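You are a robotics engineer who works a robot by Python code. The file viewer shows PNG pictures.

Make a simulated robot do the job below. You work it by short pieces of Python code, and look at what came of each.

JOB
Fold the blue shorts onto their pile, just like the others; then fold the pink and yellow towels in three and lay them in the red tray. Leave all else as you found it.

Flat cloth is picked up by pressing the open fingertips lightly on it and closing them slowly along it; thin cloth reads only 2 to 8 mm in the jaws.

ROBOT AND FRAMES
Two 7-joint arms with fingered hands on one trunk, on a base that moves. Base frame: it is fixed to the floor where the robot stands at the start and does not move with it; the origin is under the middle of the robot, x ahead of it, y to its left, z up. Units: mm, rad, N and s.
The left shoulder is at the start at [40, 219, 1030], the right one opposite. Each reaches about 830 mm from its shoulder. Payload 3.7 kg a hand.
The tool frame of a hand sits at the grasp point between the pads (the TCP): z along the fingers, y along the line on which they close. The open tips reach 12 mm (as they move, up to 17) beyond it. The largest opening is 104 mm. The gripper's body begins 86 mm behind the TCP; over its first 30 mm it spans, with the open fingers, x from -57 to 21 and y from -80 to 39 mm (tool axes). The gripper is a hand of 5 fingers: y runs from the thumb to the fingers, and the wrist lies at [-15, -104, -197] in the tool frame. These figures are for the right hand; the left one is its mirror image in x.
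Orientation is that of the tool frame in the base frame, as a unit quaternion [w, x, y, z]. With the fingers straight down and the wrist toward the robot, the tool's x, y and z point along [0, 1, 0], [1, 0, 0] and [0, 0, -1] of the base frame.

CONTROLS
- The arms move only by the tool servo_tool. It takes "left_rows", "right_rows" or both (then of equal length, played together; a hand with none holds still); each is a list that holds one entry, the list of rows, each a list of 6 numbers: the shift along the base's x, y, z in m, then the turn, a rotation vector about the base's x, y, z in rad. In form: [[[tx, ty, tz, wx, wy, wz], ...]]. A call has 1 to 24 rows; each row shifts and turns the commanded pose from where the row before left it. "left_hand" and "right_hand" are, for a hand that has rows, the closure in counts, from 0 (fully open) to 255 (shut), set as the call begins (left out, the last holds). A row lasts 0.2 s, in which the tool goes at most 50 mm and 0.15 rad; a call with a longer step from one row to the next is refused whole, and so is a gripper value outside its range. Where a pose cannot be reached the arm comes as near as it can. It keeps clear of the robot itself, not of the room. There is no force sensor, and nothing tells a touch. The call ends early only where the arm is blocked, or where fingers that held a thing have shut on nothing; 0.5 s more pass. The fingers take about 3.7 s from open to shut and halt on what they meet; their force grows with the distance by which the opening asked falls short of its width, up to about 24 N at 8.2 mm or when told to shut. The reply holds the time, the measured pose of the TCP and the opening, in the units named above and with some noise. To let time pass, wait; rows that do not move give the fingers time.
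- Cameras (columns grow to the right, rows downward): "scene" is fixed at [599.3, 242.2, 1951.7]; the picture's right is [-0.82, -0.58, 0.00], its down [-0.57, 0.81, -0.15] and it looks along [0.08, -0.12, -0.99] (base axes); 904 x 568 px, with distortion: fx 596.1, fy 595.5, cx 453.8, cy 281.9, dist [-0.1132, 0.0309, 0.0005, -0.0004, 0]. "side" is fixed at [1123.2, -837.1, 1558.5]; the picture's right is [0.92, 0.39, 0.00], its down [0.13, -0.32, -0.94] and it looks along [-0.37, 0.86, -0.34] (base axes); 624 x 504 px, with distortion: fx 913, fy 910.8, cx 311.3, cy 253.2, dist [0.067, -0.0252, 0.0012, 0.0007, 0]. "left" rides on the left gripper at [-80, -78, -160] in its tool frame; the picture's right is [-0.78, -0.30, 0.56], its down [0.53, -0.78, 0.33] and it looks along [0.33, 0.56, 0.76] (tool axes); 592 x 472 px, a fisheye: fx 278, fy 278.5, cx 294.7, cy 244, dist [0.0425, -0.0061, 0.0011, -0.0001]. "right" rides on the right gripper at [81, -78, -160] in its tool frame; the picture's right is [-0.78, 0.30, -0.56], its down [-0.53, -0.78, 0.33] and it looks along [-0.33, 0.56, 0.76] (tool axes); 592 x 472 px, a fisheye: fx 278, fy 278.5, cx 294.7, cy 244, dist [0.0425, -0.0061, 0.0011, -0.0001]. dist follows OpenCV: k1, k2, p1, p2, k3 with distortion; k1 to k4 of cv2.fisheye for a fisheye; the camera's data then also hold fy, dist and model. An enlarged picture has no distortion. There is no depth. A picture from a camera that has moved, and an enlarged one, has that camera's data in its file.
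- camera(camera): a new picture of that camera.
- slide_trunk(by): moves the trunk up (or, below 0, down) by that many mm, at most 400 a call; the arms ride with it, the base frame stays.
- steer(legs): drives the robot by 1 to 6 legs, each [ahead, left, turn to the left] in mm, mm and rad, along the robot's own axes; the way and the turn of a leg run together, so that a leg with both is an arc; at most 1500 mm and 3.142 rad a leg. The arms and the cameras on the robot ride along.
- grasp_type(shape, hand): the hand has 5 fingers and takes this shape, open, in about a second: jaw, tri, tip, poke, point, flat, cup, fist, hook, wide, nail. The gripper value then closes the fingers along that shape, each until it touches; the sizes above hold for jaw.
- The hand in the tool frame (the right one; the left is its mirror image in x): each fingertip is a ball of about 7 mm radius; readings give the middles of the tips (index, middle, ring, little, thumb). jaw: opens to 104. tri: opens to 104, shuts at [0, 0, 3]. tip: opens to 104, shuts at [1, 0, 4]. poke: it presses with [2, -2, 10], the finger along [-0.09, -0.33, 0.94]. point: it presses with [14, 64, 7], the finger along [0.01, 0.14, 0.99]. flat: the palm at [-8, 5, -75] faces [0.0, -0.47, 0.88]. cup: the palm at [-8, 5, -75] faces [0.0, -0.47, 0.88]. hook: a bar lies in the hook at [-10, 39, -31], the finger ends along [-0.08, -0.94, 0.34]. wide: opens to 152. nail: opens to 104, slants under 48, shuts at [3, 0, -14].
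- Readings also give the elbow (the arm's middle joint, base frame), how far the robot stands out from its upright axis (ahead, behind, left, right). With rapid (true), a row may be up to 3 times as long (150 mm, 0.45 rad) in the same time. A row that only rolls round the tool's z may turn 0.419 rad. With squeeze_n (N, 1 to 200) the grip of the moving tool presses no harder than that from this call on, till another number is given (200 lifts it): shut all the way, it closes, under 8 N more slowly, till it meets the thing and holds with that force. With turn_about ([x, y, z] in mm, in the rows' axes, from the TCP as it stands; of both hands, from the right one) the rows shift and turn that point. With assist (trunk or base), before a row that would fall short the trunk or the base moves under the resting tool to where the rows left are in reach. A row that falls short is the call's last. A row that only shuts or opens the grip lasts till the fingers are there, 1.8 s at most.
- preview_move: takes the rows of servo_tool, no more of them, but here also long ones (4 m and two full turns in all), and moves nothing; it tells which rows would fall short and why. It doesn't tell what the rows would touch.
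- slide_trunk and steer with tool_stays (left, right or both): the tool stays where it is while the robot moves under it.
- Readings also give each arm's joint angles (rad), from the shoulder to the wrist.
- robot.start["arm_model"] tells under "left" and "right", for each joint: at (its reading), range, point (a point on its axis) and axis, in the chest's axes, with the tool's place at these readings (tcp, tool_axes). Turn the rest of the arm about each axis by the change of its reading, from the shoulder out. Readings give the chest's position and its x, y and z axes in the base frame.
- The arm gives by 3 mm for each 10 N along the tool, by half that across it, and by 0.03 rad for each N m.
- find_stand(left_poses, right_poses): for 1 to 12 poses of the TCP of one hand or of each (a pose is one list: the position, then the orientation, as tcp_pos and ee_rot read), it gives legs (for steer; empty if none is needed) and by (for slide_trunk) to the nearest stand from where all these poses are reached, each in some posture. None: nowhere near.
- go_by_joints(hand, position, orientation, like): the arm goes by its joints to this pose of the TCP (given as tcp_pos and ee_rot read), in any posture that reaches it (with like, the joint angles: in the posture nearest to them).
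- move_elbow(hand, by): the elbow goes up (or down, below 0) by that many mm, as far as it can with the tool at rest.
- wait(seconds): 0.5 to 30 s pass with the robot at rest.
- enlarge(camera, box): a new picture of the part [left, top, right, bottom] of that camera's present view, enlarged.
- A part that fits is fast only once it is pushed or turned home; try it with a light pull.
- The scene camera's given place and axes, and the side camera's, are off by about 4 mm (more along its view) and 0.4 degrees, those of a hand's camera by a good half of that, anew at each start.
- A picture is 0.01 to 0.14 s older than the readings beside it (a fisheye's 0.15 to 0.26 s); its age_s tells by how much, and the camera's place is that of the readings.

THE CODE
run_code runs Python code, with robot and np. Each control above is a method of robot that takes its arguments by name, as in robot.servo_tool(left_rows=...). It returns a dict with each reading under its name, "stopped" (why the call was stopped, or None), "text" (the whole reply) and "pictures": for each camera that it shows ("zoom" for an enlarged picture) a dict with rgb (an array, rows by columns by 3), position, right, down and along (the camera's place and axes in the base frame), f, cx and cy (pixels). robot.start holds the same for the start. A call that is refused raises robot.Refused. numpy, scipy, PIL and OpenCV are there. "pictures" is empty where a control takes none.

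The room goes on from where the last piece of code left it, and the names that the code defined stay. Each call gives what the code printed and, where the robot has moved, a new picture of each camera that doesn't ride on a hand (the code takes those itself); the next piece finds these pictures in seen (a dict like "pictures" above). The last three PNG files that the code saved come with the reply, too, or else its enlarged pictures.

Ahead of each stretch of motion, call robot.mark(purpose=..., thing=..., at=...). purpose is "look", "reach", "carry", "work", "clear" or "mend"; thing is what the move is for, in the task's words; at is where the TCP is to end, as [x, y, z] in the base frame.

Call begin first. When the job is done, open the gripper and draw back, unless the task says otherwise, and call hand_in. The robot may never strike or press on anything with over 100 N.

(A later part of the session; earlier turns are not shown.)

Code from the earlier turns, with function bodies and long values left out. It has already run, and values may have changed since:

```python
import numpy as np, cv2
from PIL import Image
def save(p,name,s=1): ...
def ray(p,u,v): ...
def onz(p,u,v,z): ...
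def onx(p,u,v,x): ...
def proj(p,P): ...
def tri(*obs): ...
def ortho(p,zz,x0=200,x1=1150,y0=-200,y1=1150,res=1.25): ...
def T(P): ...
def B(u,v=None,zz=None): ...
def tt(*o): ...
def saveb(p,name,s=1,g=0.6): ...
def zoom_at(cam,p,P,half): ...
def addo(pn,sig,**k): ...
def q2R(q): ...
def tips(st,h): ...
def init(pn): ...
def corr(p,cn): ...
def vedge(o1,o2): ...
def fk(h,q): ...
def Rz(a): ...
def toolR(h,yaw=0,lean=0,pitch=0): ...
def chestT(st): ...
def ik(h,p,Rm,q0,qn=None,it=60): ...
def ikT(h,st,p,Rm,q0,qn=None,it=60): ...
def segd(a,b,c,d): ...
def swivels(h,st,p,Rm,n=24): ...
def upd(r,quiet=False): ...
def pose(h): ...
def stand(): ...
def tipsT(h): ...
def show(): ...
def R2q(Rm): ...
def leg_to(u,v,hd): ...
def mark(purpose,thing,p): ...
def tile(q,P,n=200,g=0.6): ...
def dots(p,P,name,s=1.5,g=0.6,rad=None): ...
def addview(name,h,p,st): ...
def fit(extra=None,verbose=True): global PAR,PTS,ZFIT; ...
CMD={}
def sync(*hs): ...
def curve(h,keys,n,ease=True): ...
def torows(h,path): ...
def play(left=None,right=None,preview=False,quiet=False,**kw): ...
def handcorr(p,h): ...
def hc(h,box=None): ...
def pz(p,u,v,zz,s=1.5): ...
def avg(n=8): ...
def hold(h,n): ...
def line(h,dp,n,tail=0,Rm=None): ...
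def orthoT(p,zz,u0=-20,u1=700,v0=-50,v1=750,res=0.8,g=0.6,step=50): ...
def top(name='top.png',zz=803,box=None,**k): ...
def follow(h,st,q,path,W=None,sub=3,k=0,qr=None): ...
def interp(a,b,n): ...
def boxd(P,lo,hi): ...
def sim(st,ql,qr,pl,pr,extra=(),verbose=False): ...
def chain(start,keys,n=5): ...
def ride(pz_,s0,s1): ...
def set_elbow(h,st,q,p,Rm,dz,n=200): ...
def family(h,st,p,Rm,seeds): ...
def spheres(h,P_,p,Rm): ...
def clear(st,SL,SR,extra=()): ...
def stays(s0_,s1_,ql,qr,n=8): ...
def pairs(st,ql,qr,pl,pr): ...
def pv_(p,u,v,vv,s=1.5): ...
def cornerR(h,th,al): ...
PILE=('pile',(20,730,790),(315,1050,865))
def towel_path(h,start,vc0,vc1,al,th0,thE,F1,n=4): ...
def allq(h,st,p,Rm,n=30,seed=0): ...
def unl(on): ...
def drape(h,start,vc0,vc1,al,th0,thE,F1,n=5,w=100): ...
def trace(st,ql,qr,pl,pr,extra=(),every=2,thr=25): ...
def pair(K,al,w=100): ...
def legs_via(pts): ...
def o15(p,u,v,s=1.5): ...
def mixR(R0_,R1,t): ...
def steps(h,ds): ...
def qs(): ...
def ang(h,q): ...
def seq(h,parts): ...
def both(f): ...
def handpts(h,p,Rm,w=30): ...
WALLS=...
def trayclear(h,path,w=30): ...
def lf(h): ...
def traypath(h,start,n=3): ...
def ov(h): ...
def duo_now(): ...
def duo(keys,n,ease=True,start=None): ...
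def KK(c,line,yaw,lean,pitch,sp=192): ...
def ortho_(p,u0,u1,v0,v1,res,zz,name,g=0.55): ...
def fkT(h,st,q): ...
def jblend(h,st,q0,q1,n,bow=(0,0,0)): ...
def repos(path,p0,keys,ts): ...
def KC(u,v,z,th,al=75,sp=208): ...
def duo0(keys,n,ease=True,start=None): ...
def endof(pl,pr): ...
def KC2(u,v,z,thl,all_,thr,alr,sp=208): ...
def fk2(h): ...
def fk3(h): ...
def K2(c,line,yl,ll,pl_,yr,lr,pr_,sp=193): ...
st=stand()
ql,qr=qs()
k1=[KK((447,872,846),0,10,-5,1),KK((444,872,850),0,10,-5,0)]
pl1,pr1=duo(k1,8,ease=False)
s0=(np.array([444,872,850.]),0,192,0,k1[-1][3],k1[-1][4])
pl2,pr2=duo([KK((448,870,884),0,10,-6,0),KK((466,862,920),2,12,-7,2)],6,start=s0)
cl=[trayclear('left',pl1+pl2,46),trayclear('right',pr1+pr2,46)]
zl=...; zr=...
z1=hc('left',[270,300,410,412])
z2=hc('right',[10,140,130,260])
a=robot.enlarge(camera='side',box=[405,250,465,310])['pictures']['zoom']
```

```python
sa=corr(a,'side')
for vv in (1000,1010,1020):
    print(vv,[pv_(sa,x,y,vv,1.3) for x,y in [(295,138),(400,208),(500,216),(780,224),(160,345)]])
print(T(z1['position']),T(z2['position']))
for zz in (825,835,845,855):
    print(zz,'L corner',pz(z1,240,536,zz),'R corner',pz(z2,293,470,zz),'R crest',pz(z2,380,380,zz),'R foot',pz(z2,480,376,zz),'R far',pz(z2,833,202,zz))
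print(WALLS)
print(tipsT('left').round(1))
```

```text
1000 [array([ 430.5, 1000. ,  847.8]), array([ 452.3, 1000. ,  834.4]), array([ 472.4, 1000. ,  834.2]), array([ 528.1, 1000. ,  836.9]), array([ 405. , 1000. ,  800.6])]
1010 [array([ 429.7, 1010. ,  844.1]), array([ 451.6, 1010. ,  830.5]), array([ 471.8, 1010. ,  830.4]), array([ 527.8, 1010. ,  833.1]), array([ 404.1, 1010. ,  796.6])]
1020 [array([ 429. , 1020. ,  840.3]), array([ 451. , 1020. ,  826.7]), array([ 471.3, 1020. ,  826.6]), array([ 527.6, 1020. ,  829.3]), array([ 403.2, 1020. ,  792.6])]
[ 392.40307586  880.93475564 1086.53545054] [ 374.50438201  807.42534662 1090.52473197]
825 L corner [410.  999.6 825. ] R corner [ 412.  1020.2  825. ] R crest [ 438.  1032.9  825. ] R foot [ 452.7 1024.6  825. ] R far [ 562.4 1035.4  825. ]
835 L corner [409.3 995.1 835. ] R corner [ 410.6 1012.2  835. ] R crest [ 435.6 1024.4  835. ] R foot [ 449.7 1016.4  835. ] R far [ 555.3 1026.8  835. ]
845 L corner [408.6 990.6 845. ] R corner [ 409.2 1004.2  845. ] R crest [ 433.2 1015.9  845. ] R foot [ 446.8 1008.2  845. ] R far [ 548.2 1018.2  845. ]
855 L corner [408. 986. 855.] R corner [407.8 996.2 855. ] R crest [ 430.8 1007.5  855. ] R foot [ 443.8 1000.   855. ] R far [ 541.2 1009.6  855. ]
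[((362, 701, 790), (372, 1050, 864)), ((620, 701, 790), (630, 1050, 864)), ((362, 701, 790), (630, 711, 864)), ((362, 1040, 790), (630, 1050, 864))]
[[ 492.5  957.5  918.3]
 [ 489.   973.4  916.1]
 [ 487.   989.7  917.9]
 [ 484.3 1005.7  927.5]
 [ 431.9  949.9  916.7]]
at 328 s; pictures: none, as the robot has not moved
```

```python
st=stand(); ql,qr=qs()
pL,RL=pose('left'); th=RL.T@(tipsT('left')[4]-pL); print(th)
def thumbpose(P,Rm): return (np.array(P,float)-Rm@th,Rm)
res=[]
for yaw in (10,0,-10,-20):
  for lean in (-5,5,12):
    for pitch in (12,20,28):
        Rm=toolR('left',yaw,lean,pitch)
        keys=[thumbpose((434,993,872),Rm),thumbpose((432,995,853),Rm),thumbpose((426,995,838),Rm)]
        pl=curve('left',keys,10); pr=curve('right',[((470,690,965),toolR('right',12,-5,12))],10)
        q1,q2,w,el=sim(st,ql,qr,pl,pr,extra=[PILE])
        S=handpts('left',*pl[-1],45)
        print(yaw,lean,pitch,trayclear('left',pl,45),(S[:4,2]-8).min().round(),w,el[0])
```

```text
[ -0.5 -31.4   2.6]
10 -5 12 -8 840.0 {'door': 41, 'wall': 13, 'table': 139, 'rail': 161, 'arms': 38, 'chest': 158, 'pile': 81, 'err': 0, 'liml': 58, 'limr': 55} [  37.  974. 1121.]
10 -5 20 -1 849.0 {'door': 29, 'wall': 15, 'table': 128, 'rail': 161, 'arms': 36, 'chest': 158, 'pile': 65, 'err': 0, 'liml': 47, 'limr': 55} [  20.  984. 1121.]
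10 -5 28 1 856.0 {'door': 11, 'wall': 16, 'table': 115, 'rail': 161, 'arms': 35, 'chest': 158, 'pile': 50, 'err': 0, 'liml': 46, 'limr': 55} [ -12.  994. 1073.]
10 5 12 -2 841.0 {'door': 52, 'wall': 22, 'table': 142, 'rail': 161, 'arms': 35, 'chest': 158, 'pile': 84, 'err': 0, 'liml': 36, 'limr': 55} [  52.  964. 1149.]
10 5 20 0 849.0 {'door': 32, 'wall': 23, 'table': 131, 'rail': 161, 'arms': 34, 'chest': 158, 'pile': 68, 'err': 0, 'liml': 38, 'limr': 55} [  24.  982. 1123.]
10 5 28 4 857.0 {'door': 16, 'wall': 21, 'table': 117, 'rail': 161, 'arms': 33, 'chest': 158, 'pile': 53, 'err': 0, 'liml': 40, 'limr': 55} [  -3.  992. 1085.]
10 12 12 1 840.0 {'door': 56, 'wall': 28, 'table': 141, 'rail': 161, 'arms': 33, 'chest': 158, 'pile': 85, 'err': 0, 'liml': 31, 'limr': 55} [  60.  957. 1155.]
10 12 20 2 848.0 {'door': 40, 'wall': 30, 'table': 130, 'rail': 161, 'arms': 32, 'chest': 158, 'pile': 69, 'err': 0, 'liml': 34, 'limr': 55} [  36.  975. 1132.]
10 12 28 7 856.0 {'door': 25, 'wall': 26, 'table': 117, 'rail': 161, 'arms': 31, 'chest': 158, 'pile': 52, 'err': 0, 'liml': 36, 'limr': 55} [  12.  987. 1102.]
0 -5 12 -7 840.0 {'door': 41, 'wall': 3, 'table': 139, 'rail': 161, 'arms': 38, 'chest': 158, 'pile': 82, 'err': 0, 'liml': 60, 'limr': 55} [  36.  972. 1093.]
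0 -5 20 -1 849.0 {'door': 25, 'wall': 3, 'table': 128, 'rail': 161, 'arms': 36, 'chest': 158, 'pile': 66, 'err': 0, 'liml': 59, 'limr': 55} [  11.  984. 1080.]
0 -5 28 7 856.0 {'door': 13, 'wall': 3, 'table': 115, 'rail': 161, 'arms': 35, 'chest': 158, 'pile': 50, 'err': 0, 'liml': 58, 'limr': 55} [ -12.  989. 1053.]
0 5 12 -1 841.0 {'door': 44, 'wall': 29, 'table': 142, 'rail': 161, 'arms': 35, 'chest': 158, 'pile': 84, 'err': 0, 'liml': 53, 'limr': 55} [  42.  971. 1129.]
0 5 20 7 849.0 {'door': 30, 'wall': 29, 'table': 131, 'rail': 161, 'arms': 34, 'chest': 158, 'pile': 68, 'err': 0, 'liml': 47, 'limr': 55} [  21.  984. 1121.]
0 5 28 8 857.0 {'door': 12, 'wall': 19, 'table': 117, 'rail': 161, 'arms': 33, 'chest': 158, 'pile': 52, 'err': 0, 'liml': 45, 'limr': 55} [ -10.  994. 1077.]
0 12 12 5 840.0 {'door': 50, 'wall': 35, 'table': 141, 'rail': 161, 'arms': 33, 'chest': 158, 'pile': 83, 'err': 0, 'liml': 38, 'limr': 55} [  49.  966. 1146.]
0 12 20 11 848.0 {'door': 30, 'wall': 29, 'table': 130, 'rail': 161, 'arms': 32, 'chest': 158, 'pile': 68, 'err': 0, 'liml': 41, 'limr': 55} [  21.  984. 1117.]
0 12 28 8 856.0 {'door': 14, 'wall': 20, 'table': 117, 'rail': 161, 'arms': 32, 'chest': 158, 'pile': 52, 'err': 0, 'liml': 42, 'limr': 55} [  -7.  993. 1079.]
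-10 -5 12 4 840.0 {'door': 49, 'wall': -16, 'table': 139, 'rail': 161, 'arms': 37, 'chest': 158, 'pile': 84, 'err': 0, 'liml': 60, 'limr': 55} [  47.  961. 1077.]
-10 -5 20 6 849.0 {'door': 34, 'wall': -20, 'table': 128, 'rail': 161, 'arms': 36, 'chest': 158, 'pile': 68, 'err': 0, 'liml': 60, 'limr': 55} [  21.  974. 1060.]
-10 -5 28 9 856.0 {'door': 22, 'wall': -24, 'table': 115, 'rail': 161, 'arms': 36, 'chest': 158, 'pile': 51, 'err': 0, 'liml': 58, 'limr': 55} [-1.000e+00  9.770e+02  1.035e+03]
-10 5 12 8 841.0 {'door': 40, 'wall': 18, 'table': 142, 'rail': 161, 'arms': 34, 'chest': 158, 'pile': 83, 'err': 0, 'liml': 59, 'limr': 55} [  35.  973. 1099.]
-10 5 20 12 849.0 {'door': 25, 'wall': 14, 'table': 131, 'rail': 161, 'arms': 34, 'chest': 158, 'pile': 69, 'err': 0, 'liml': 58, 'limr': 55} [  11.  985. 1084.]
-10 5 28 8 857.0 {'door': 13, 'wall': 10, 'table': 117, 'rail': 161, 'arms': 34, 'chest': 158, 'pile': 53, 'err': 0, 'liml': 58, 'limr': 55} [ -13.  990. 1055.]
-10 12 12 12 840.0 {'door': 42, 'wall': 39, 'table': 141, 'rail': 161, 'arms': 33, 'chest': 158, 'pile': 80, 'err': 0, 'liml': 56, 'limr': 55} [  38.  974. 1125.]
-10 12 20 15 848.0 {'door': 29, 'wall': 29, 'table': 130, 'rail': 161, 'arms': 32, 'chest': 158, 'pile': 67, 'err': 0, 'liml': 51, 'limr': 55} [  20.  984. 1121.]
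-10 12 28 7 856.0 {'door': 12, 'wall': 18, 'table': 117, 'rail': 161, 'arms': 32, 'chest': 158, 'pile': 52, 'err': 0, 'liml': 48, 'limr': 55} [ -10.  994. 1080.]
-20 -5 12 16 840.0 {'door': 52, 'wall': -33, 'table': 139, 'rail': 161, 'arms': 37, 'chest': 158, 'pile': 86, 'err': 0, 'liml': 46, 'limr': 55} [  71.  940. 1071.]
-20 -5 20 16 849.0 {'door': 42, 'wall': -41, 'table': 128, 'rail': 161, 'arms': 36, 'chest': 158, 'pile': 70, 'err': 0, 'liml': 54, 'limr': 55} [  46.  956. 1055.]
-20 -5 28 11 856.0 {'door': 32, 'wall': -49, 'table': 115, 'rail': 161, 'arms': 36, 'chest': 158, 'pile': 53, 'err': 0, 'liml': 47, 'limr': 55} [  27.  962. 1035.]
-20 5 12 19 841.0 {'door': 45, 'wall': -1, 'table': 142, 'rail': 161, 'arms': 34, 'chest': 158, 'pile': 83, 'err': 0, 'liml': 60, 'limr': 55} [  39.  967. 1081.]
-20 5 20 17 849.0 {'door': 30, 'wall': -9, 'table': 131, 'rail': 161, 'arms': 34, 'chest': 158, 'pile': 70, 'err': 0, 'liml': 60, 'limr': 55} [  16.  977. 1062.]
-20 5 28 9 857.0 {'door': 20, 'wall': -16, 'table': 117, 'rail': 161, 'arms': 34, 'chest': 158, 'pile': 53, 'err': 0, 'liml': 59, 'limr': 55} [  -4.  979. 1035.]
-20 12 12 23 840.0 {'door': 37, 'wall': 22, 'table': 141, 'rail': 161, 'arms': 33, 'chest': 158, 'pile': 79, 'err': 0, 'liml': 59, 'limr': 55} [  30.  976. 1095.]
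-20 12 20 15 848.0 {'door': 23, 'wall': 14, 'table': 130, 'rail': 161, 'arms': 32, 'chest': 158, 'pile': 67, 'err': 0, 'liml': 58, 'limr': 55} [   7.  985. 1075.]
-20 12 28 7 856.0 {'door': 12, 'wall': 7, 'table': 117, 'rail': 161, 'arms': 32, 'chest': 158, 'pile': 52, 'err': 0, 'liml': 58, 'limr': 55} [ -16.  987. 1042.]
at 328 s; pictures: none, as the robot has not moved
```

```python
Rm=toolR('left',-13,15,11)
keys=[thumbpose((434,988,876),Rm),thumbpose((433,994,854),Rm),thumbpose((425,995,838),Rm)]
pl=curve('left',keys,12); pr=curve('right',[((462,690,965),toolR('right',14,-3,12))],12)
q1,q2,w,el=sim(st,ql,qr,pl,pr,extra=[PILE]); print(w,el,trayclear('left',pl,45),trayclear('right',pr,104))
if w['door']>35 and w['wall']>30 and trayclear('left',pl,45)>12 and trayclear('right',pr,104)>15:
    mark('work','yellow towel',pl[-1][0])
    r=play(pl,pr,right_hand=0)
    print(tipsT('left').round(1))
    a=robot.enlarge(camera='side',box=[400,240,480,320])['pictures']['zoom']; saveb(a,'s1.png',1.3)
    zl=hc('left'); zr=hc('right')
    im=np.hstack([zl['rgb'],zr['rgb']]); saveb({'rgb':im},'h.png',1.4)
    z1=hc('left',[240,240,400,380]); saveb(z1,'z1.png',1.3)
```

```text
{'door': 42, 'wall': 40, 'table': 141, 'rail': 161, 'arms': 29, 'chest': 158, 'pile': 75, 'err': 0, 'liml': 53, 'limr': 55} (array([  39.,  973., 1129.]), array([ 356.,  339., 1157.])) 17 59
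t 331.0 stand [ -84.2  491.7   23.7 1134.2]
  left tcp [454.4 987.3 846.9] w 44.6 elbow [  36.  978. 1133.] q [ 1.6   0.64 -2.05  1.16  1.51 -0.3  -0.  ]
  right tcp [461.9 689.8 965.1] w 97.0 elbow [ 356.  338. 1161.] q [ 1.66  0.39 -1.68  1.72  0.78 -1.42  1.62]
    left off cmd [-0.1 -0.7  0.3] [-0.3 -0.1  0. ]
    right off cmd [-0.1 -0.2  0.1] [-0.  -0.  -0.3]
[[ 482.6  976.3  847.9]
 [ 485.2  992.   851.8]
 [ 488.4 1006.2  859.7]
 [ 489.  1017.8  874.6]
 [ 426.4  995.1  837.8]]
at 334 s; pictures: scene, side, s1.png, h.png, z1.png
```

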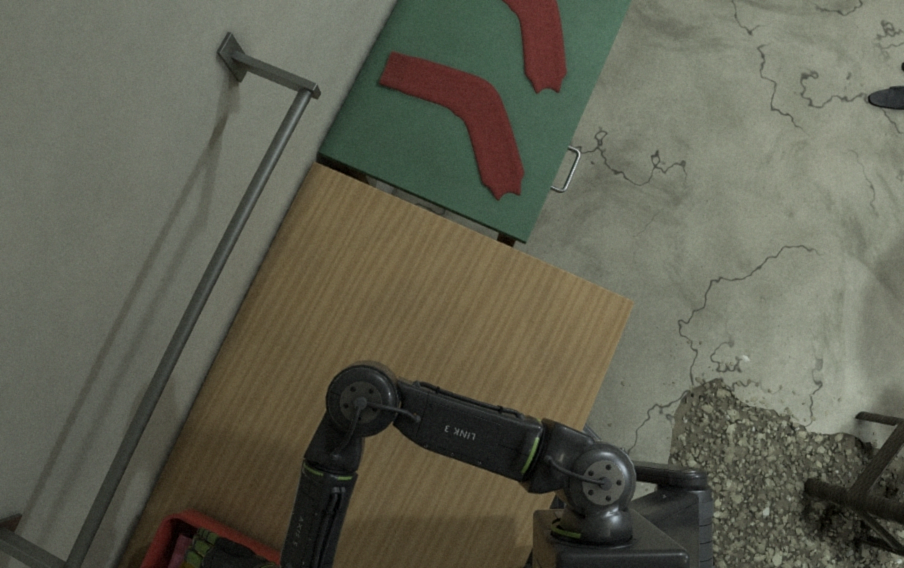

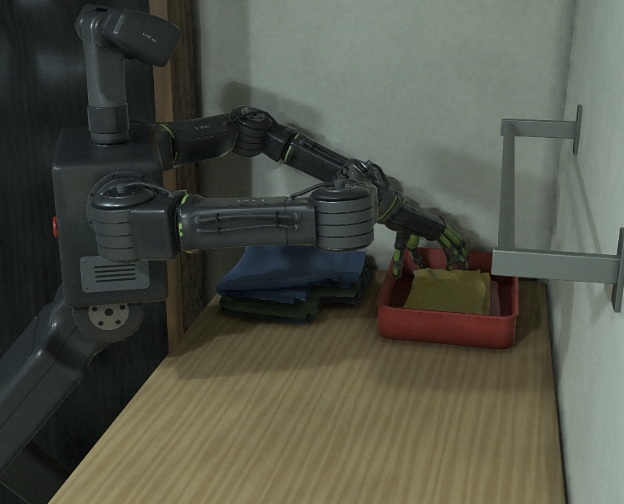

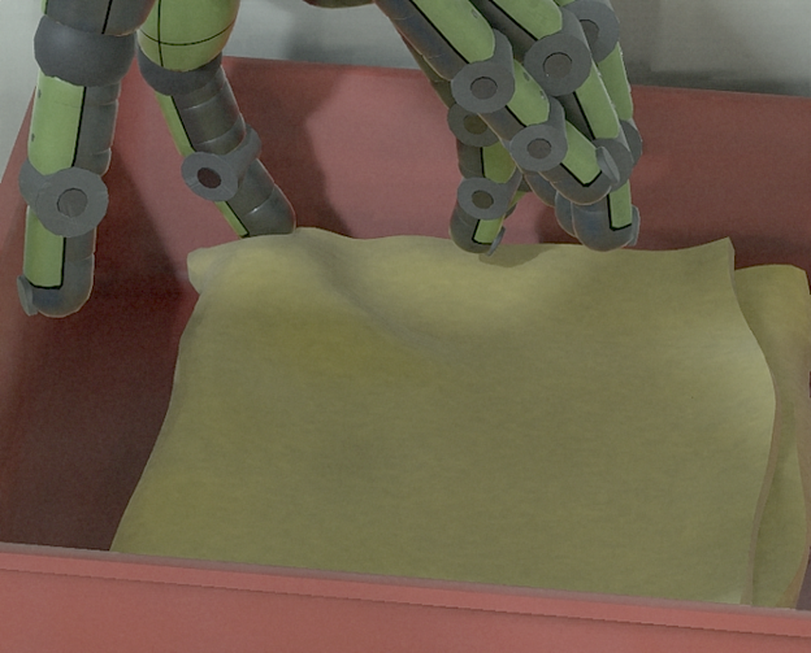

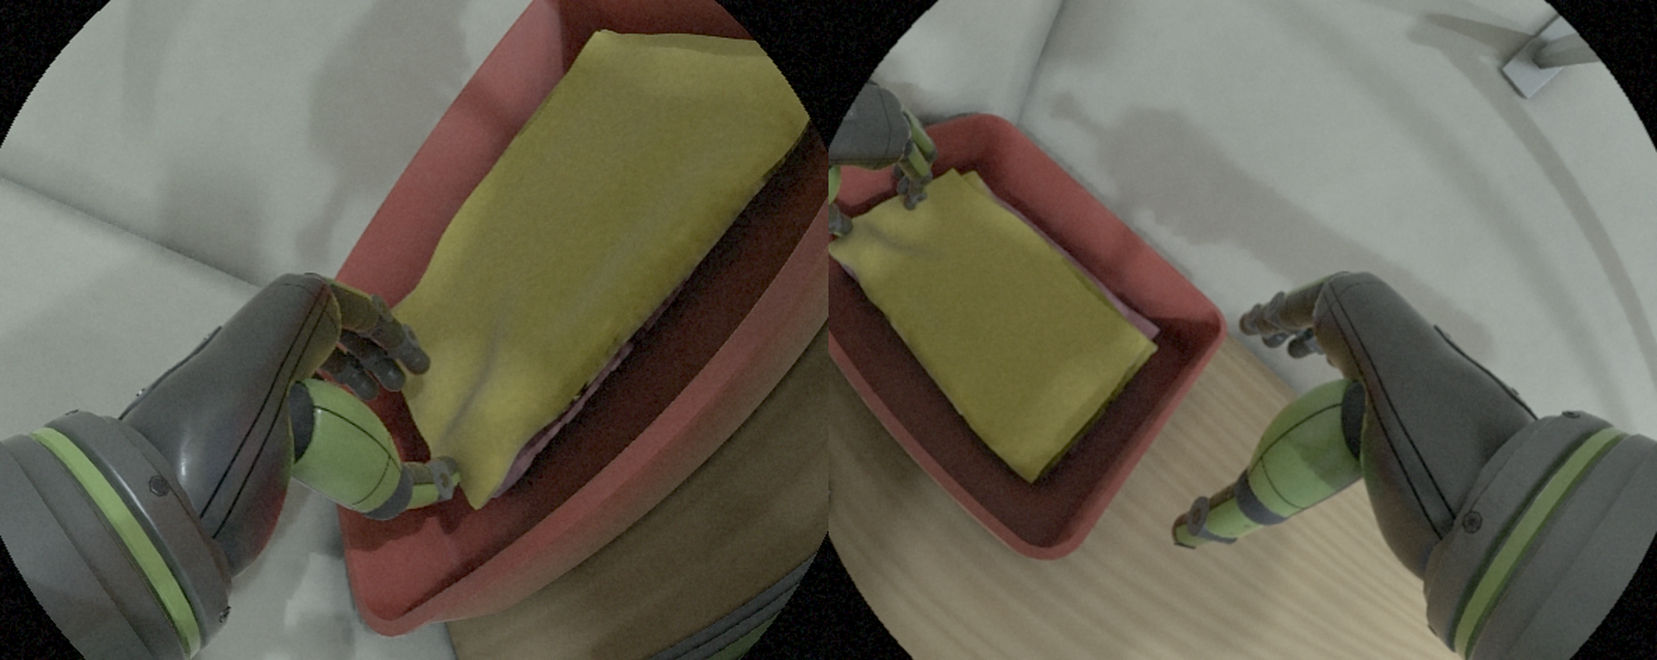

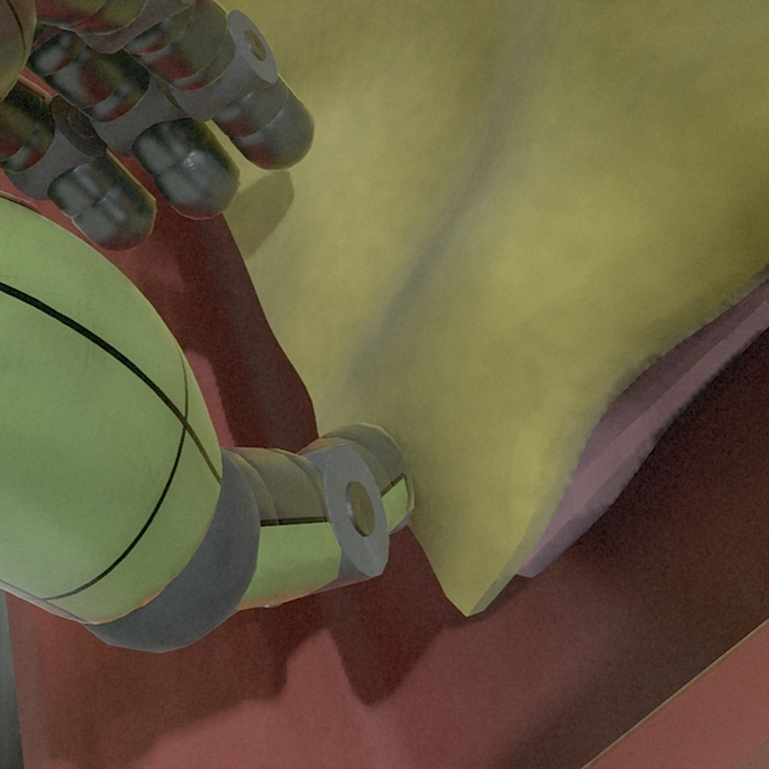

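```python
z1=hc('left',[320,250,450,380]); saveb(z1,'z1.png',1.5,0.5)
z2=hc('left',[400,110,580,290]); saveb(z2,'z2.png',1.5,0.5)
z3=hc('right',[0,110,250,360]); saveb(z3,'z3.png',1.5,0.5)
print(T(z1['position']),T(z3['position']))
sa=corr(a,'side')
for vv in (960,975,990,1000):
    print(vv,[pv_(sa,x,y,vv,1.3) for x,y in [(305,228),(195,250),(420,237),(560,245),(730,238)]])
```

```text
[327.39766821 894.5087577  963.57014947] [ 338.06348383  733.8333572  1108.97978325]
960 [array([440. , 960. , 851.2]), array([411.3, 960. , 842.7]), array([470.2, 960. , 851. ]), array([506.7, 960. , 851.7]), array([550.3, 960. , 857.1])]
975 [array([438.9, 975. , 845.5]), array([410. , 975. , 836.9]), array([469.4, 975. , 845.3]), array([506.1, 975. , 846. ]), array([550.1, 975. , 851.4])]
990 [array([437.9, 990. , 839.8]), array([408.7, 990. , 831.1]), array([468.5, 990. , 839.6]), array([505.6, 990. , 840.3]), array([549.9, 990. , 845.8])]
1000 [array([ 437.1, 1000. ,  835.9]), array([ 407.8, 1000. ,  827.2]), array([ 468. , 1000. ,  835.8]), array([ 505.2, 1000. ,  836.5]), array([ 549.8, 1000. ,  842. ])]
at 338 s; pictures: z1.png, z2.png, z3.png
```

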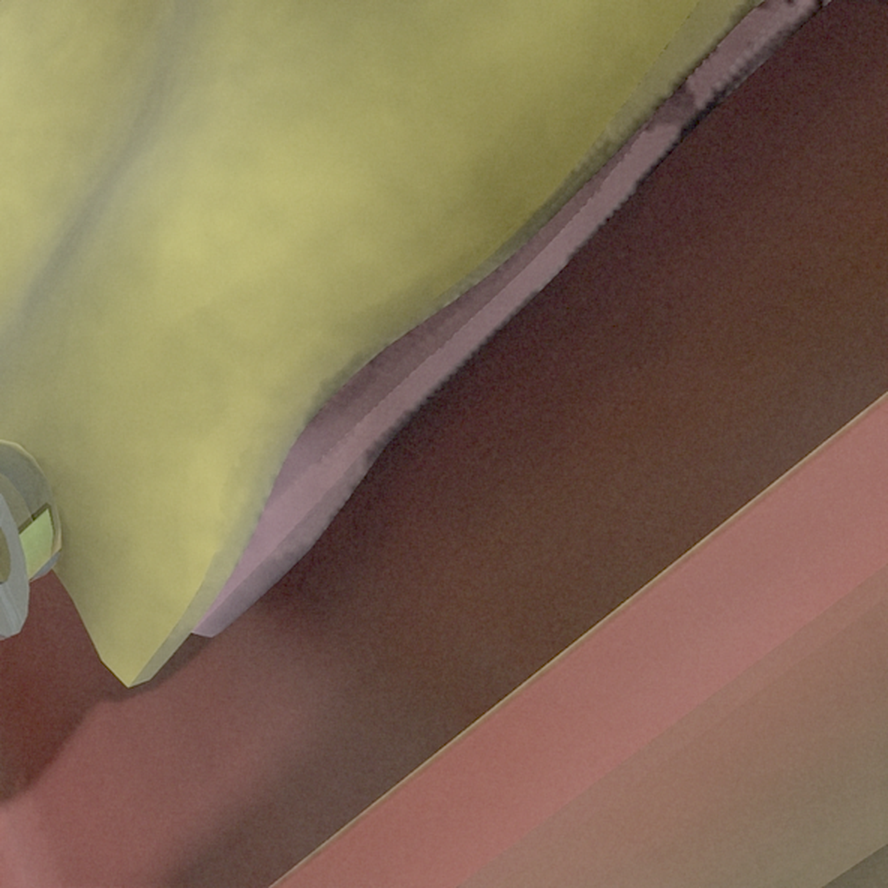

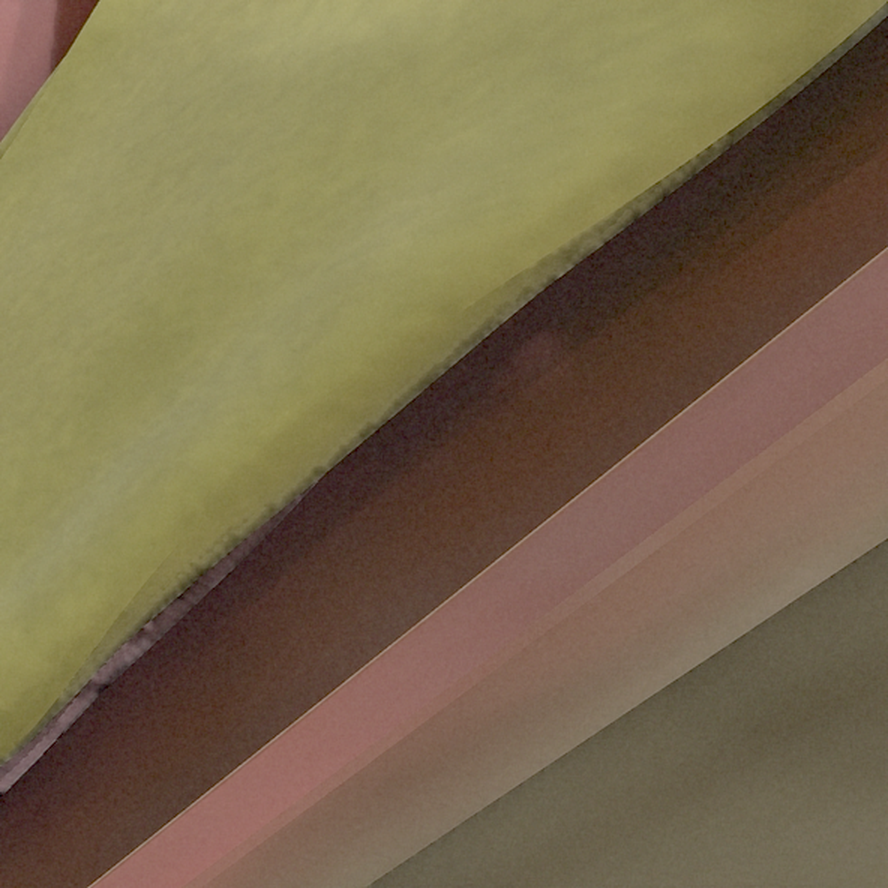

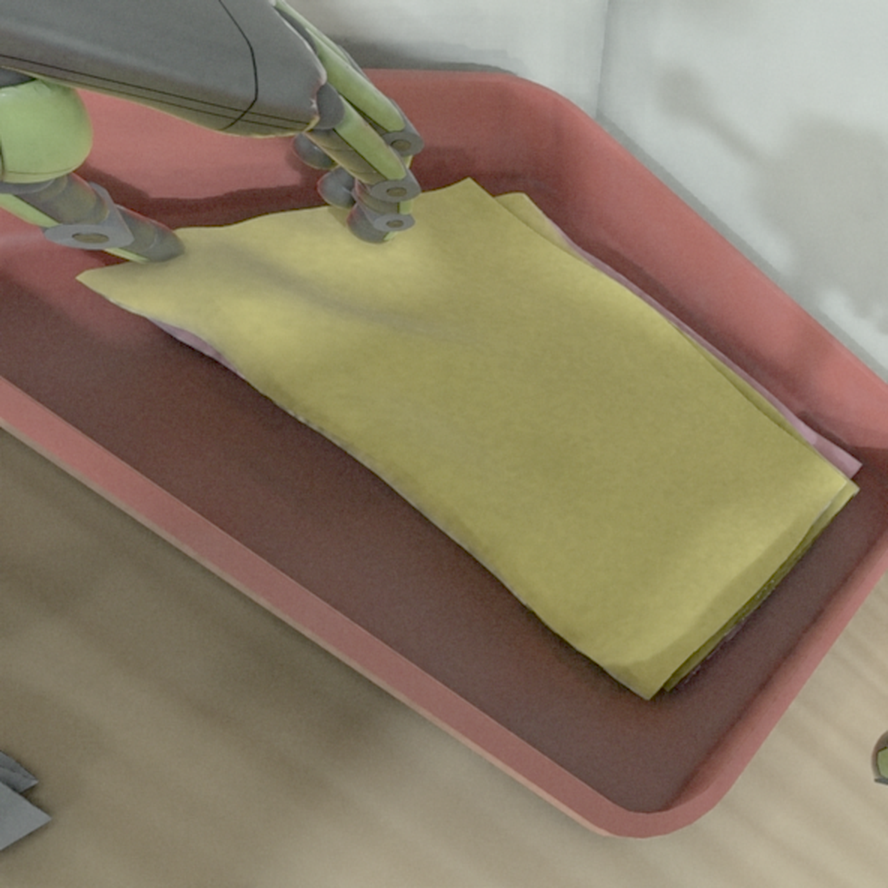

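```python
st=stand(); ql,qr=qs()
p0=CMD['left'][0]
keys=[(p0+[3,-2,28],None),((490,935,975),toolR('left',0,8,12))]
pl=curve('left',keys,9); pr=[CMD['right']]*9
q1,q2,w,el=sim(st,ql,qr,pl,pr,extra=[PILE]); print(w,el,[trayclear('left',[x],45+6*(i+1)) for i,x in enumerate(pl)])
if w['door']>35 and w['wall']>30 and w['arms']>15:
    mark('clear','yellow towel',pl[-1][0])
    r=play(pl,None,left_hand=0)
    a=robot.enlarge(camera='side',box=[370,230,530,360])['pictures']['zoom']; saveb(a,'s1.png',1.5)
    zl=hc('left'); zr=hc('right')
    im=np.hstack([zl['rgb'],zr['rgb']]); saveb({'rgb':im},'h.png',1.4)
    z3=hc('right',[0,110,250,360]); saveb(z3,'z3.png',1.5,0.5)
```

```text
{'door': 41, 'wall': 38, 'table': 152, 'rail': 161, 'arms': 61, 'chest': 178, 'pile': 85, 'err': 0, 'liml': 51, 'limr': 60} (array([  60.,  949., 1203.]), array([ 356.,  340., 1159.])) [24, 32, 41, 52, 64, 77, 90, 100, 107]
t 340.9 stand [ -84.2  491.7   23.7 1134.6]
  left tcp [489.6 934.  976.2] w 96.2 elbow [  57.  954. 1206.] q [ 1.86  0.52 -2.05  1.22  1.45 -0.56  0.44]
  right tcp [462.1 689.8 964.8] w 97.0 elbow [ 356.  338. 1161.] q [ 1.66  0.39 -1.68  1.72  0.78 -1.42  1.62]
    left off cmd [-0.4 -1.   1.2] [-0.1 -0.  -0.2]
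at 344 s; pictures: scene, side, s1.png, h.png, z3.png
```

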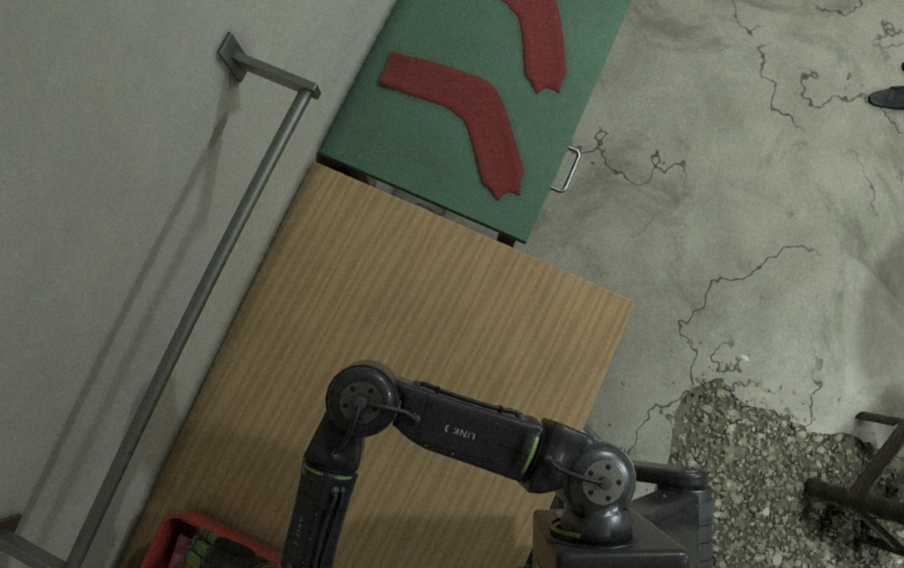

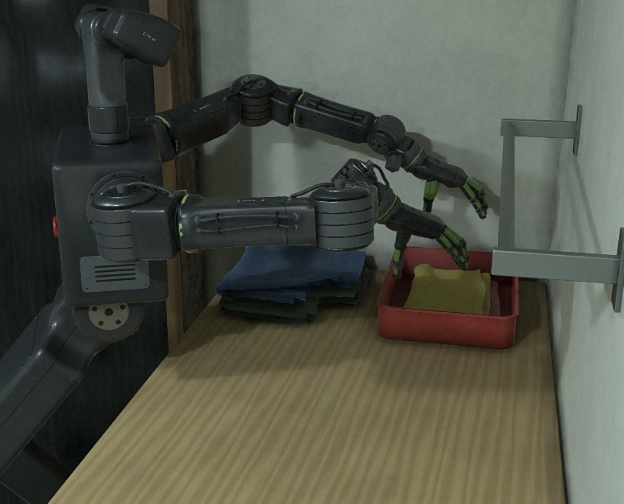

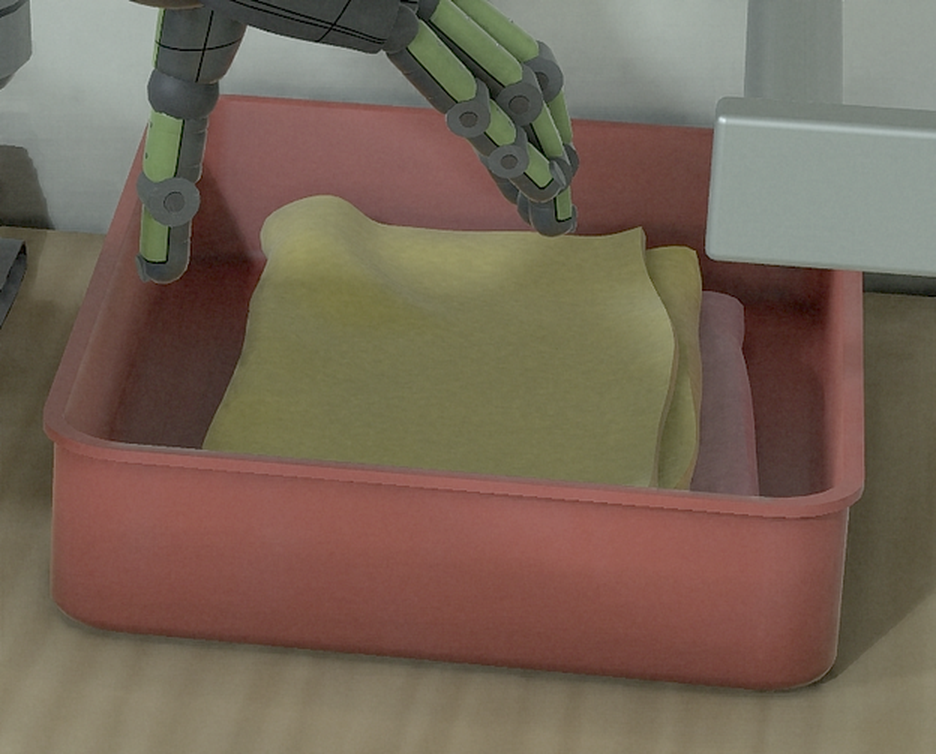

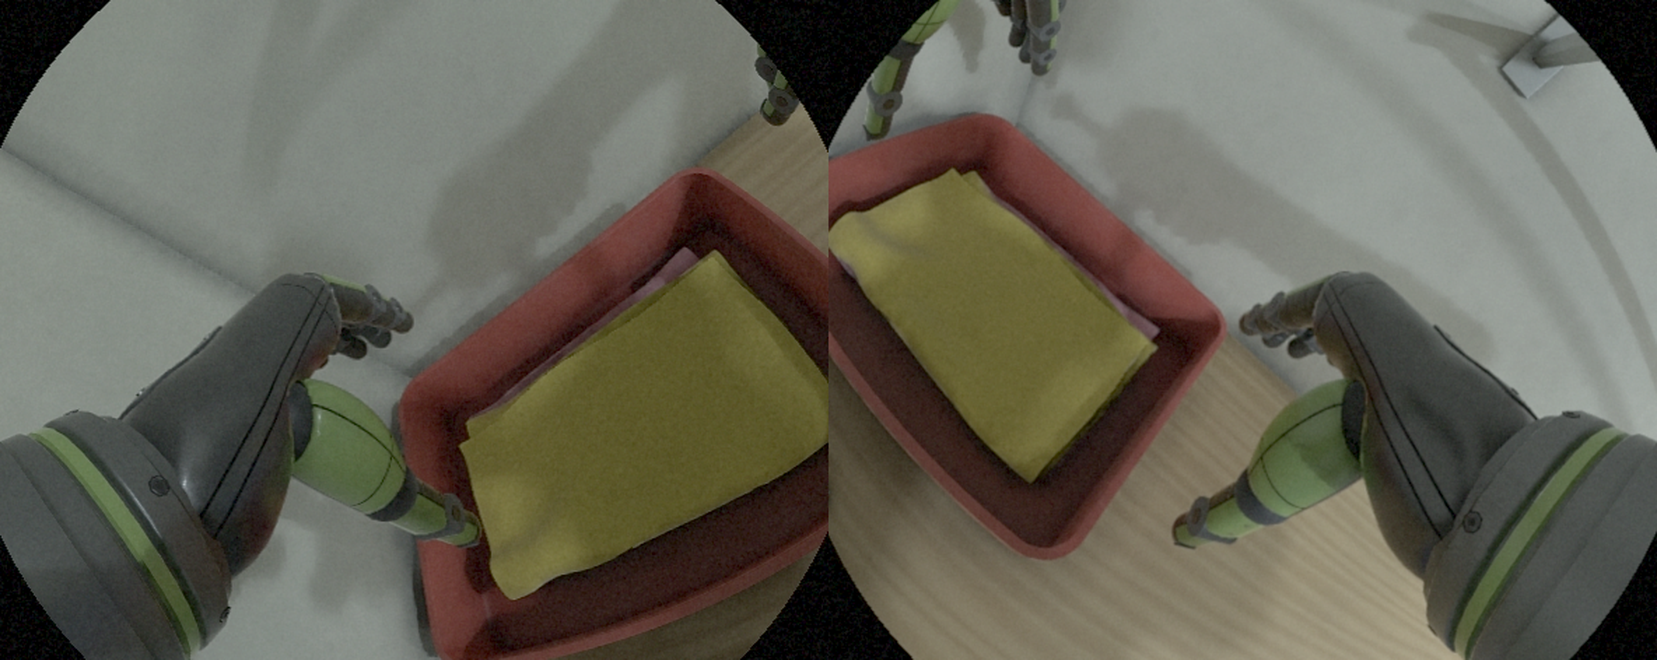

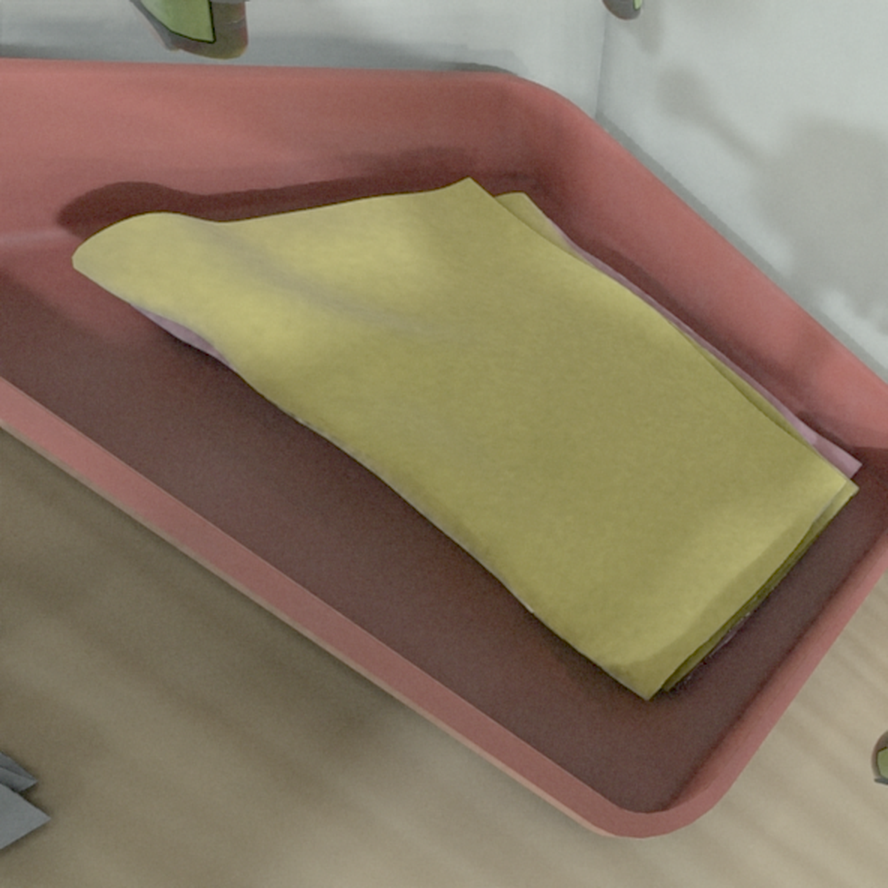

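```python
s0=robot.start['pictures']
n1=robot.camera(camera='scene')['pictures']['scene']; n2=robot.camera(camera='side')['pictures']['side']
saveb({'rgb':np.hstack([s0['scene']['rgb'],n1['rgb']])},'c1.png',1,0.7)
saveb({'rgb':np.hstack([s0['side']['rgb'],n2['rgb']])},'c2.png',1.3,0.6)
a=robot.enlarge(camera='side',box=[205,220,385,350])['pictures']['zoom']; saveb(a,'c3.png',1.6,0.5)
print(tipsT('left').round(),tipsT('right').round())
```

```text
[[ 548.  928.  985.]
 [ 548.  945.  986.]
 [ 548.  961.  992.]
 [ 540.  974. 1011.]
 [ 433.  934.  962.]] [[515. 709. 974.]
 [522. 694. 972.]
 [526. 676. 976.]
 [523. 659. 993.]
 [406. 676. 952.]]
at 349 s; pictures: c1.png, c2.png, c3.png
```

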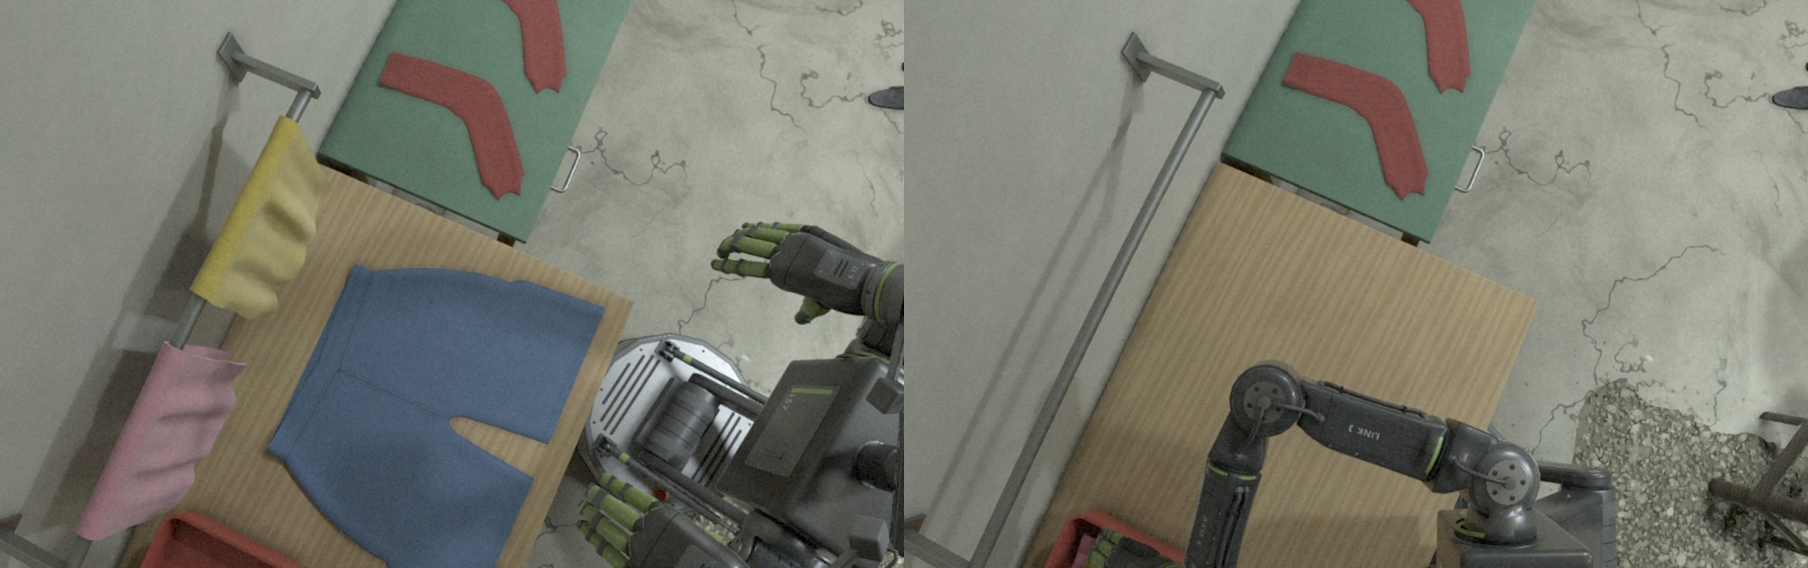

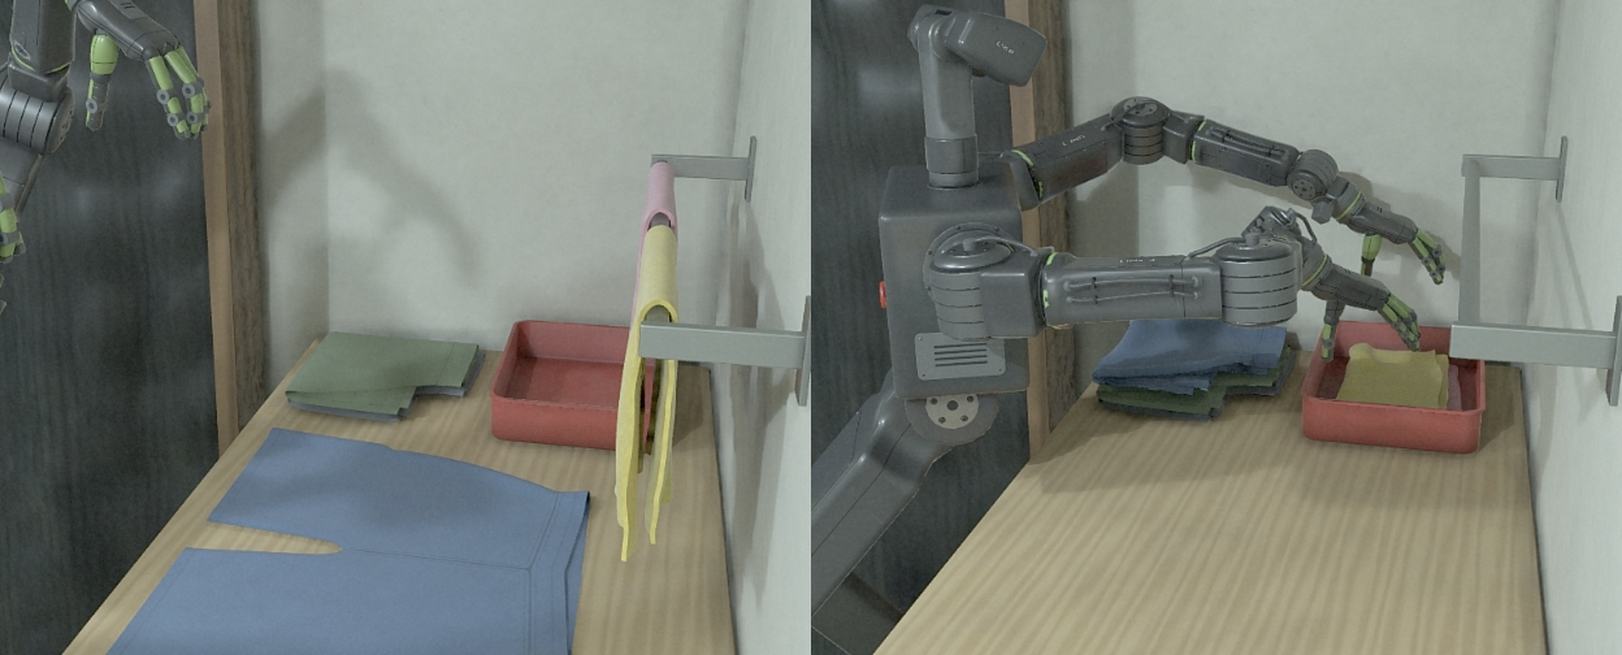

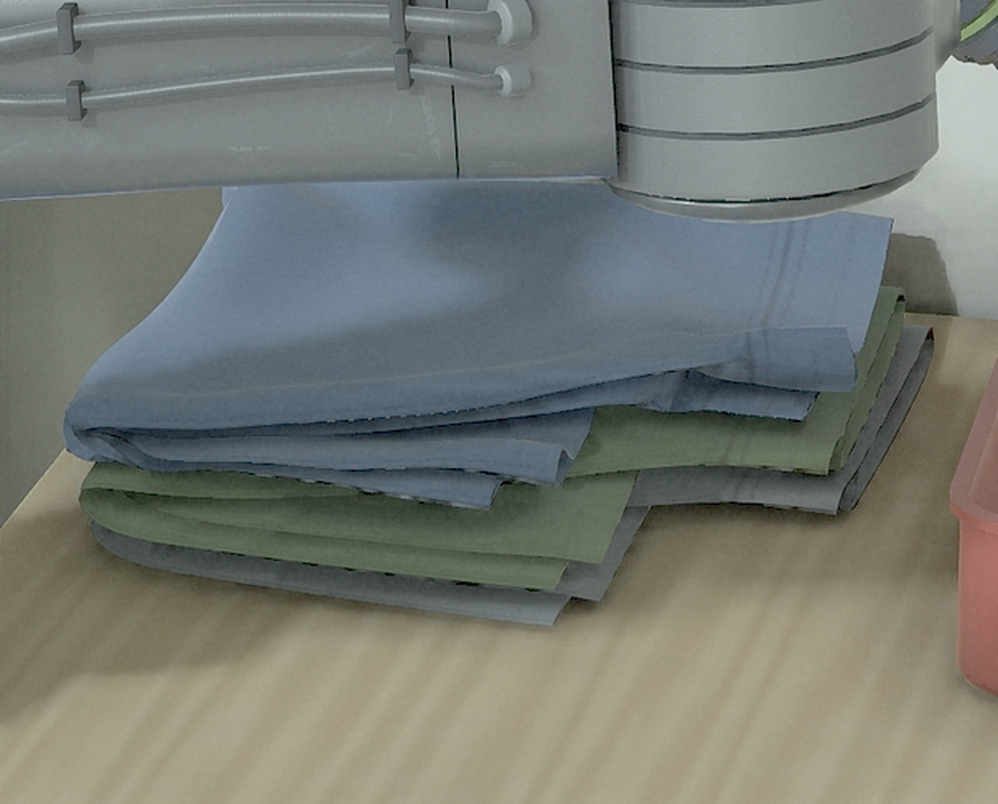

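Request:
hand_in()

```text
Handed in.
```

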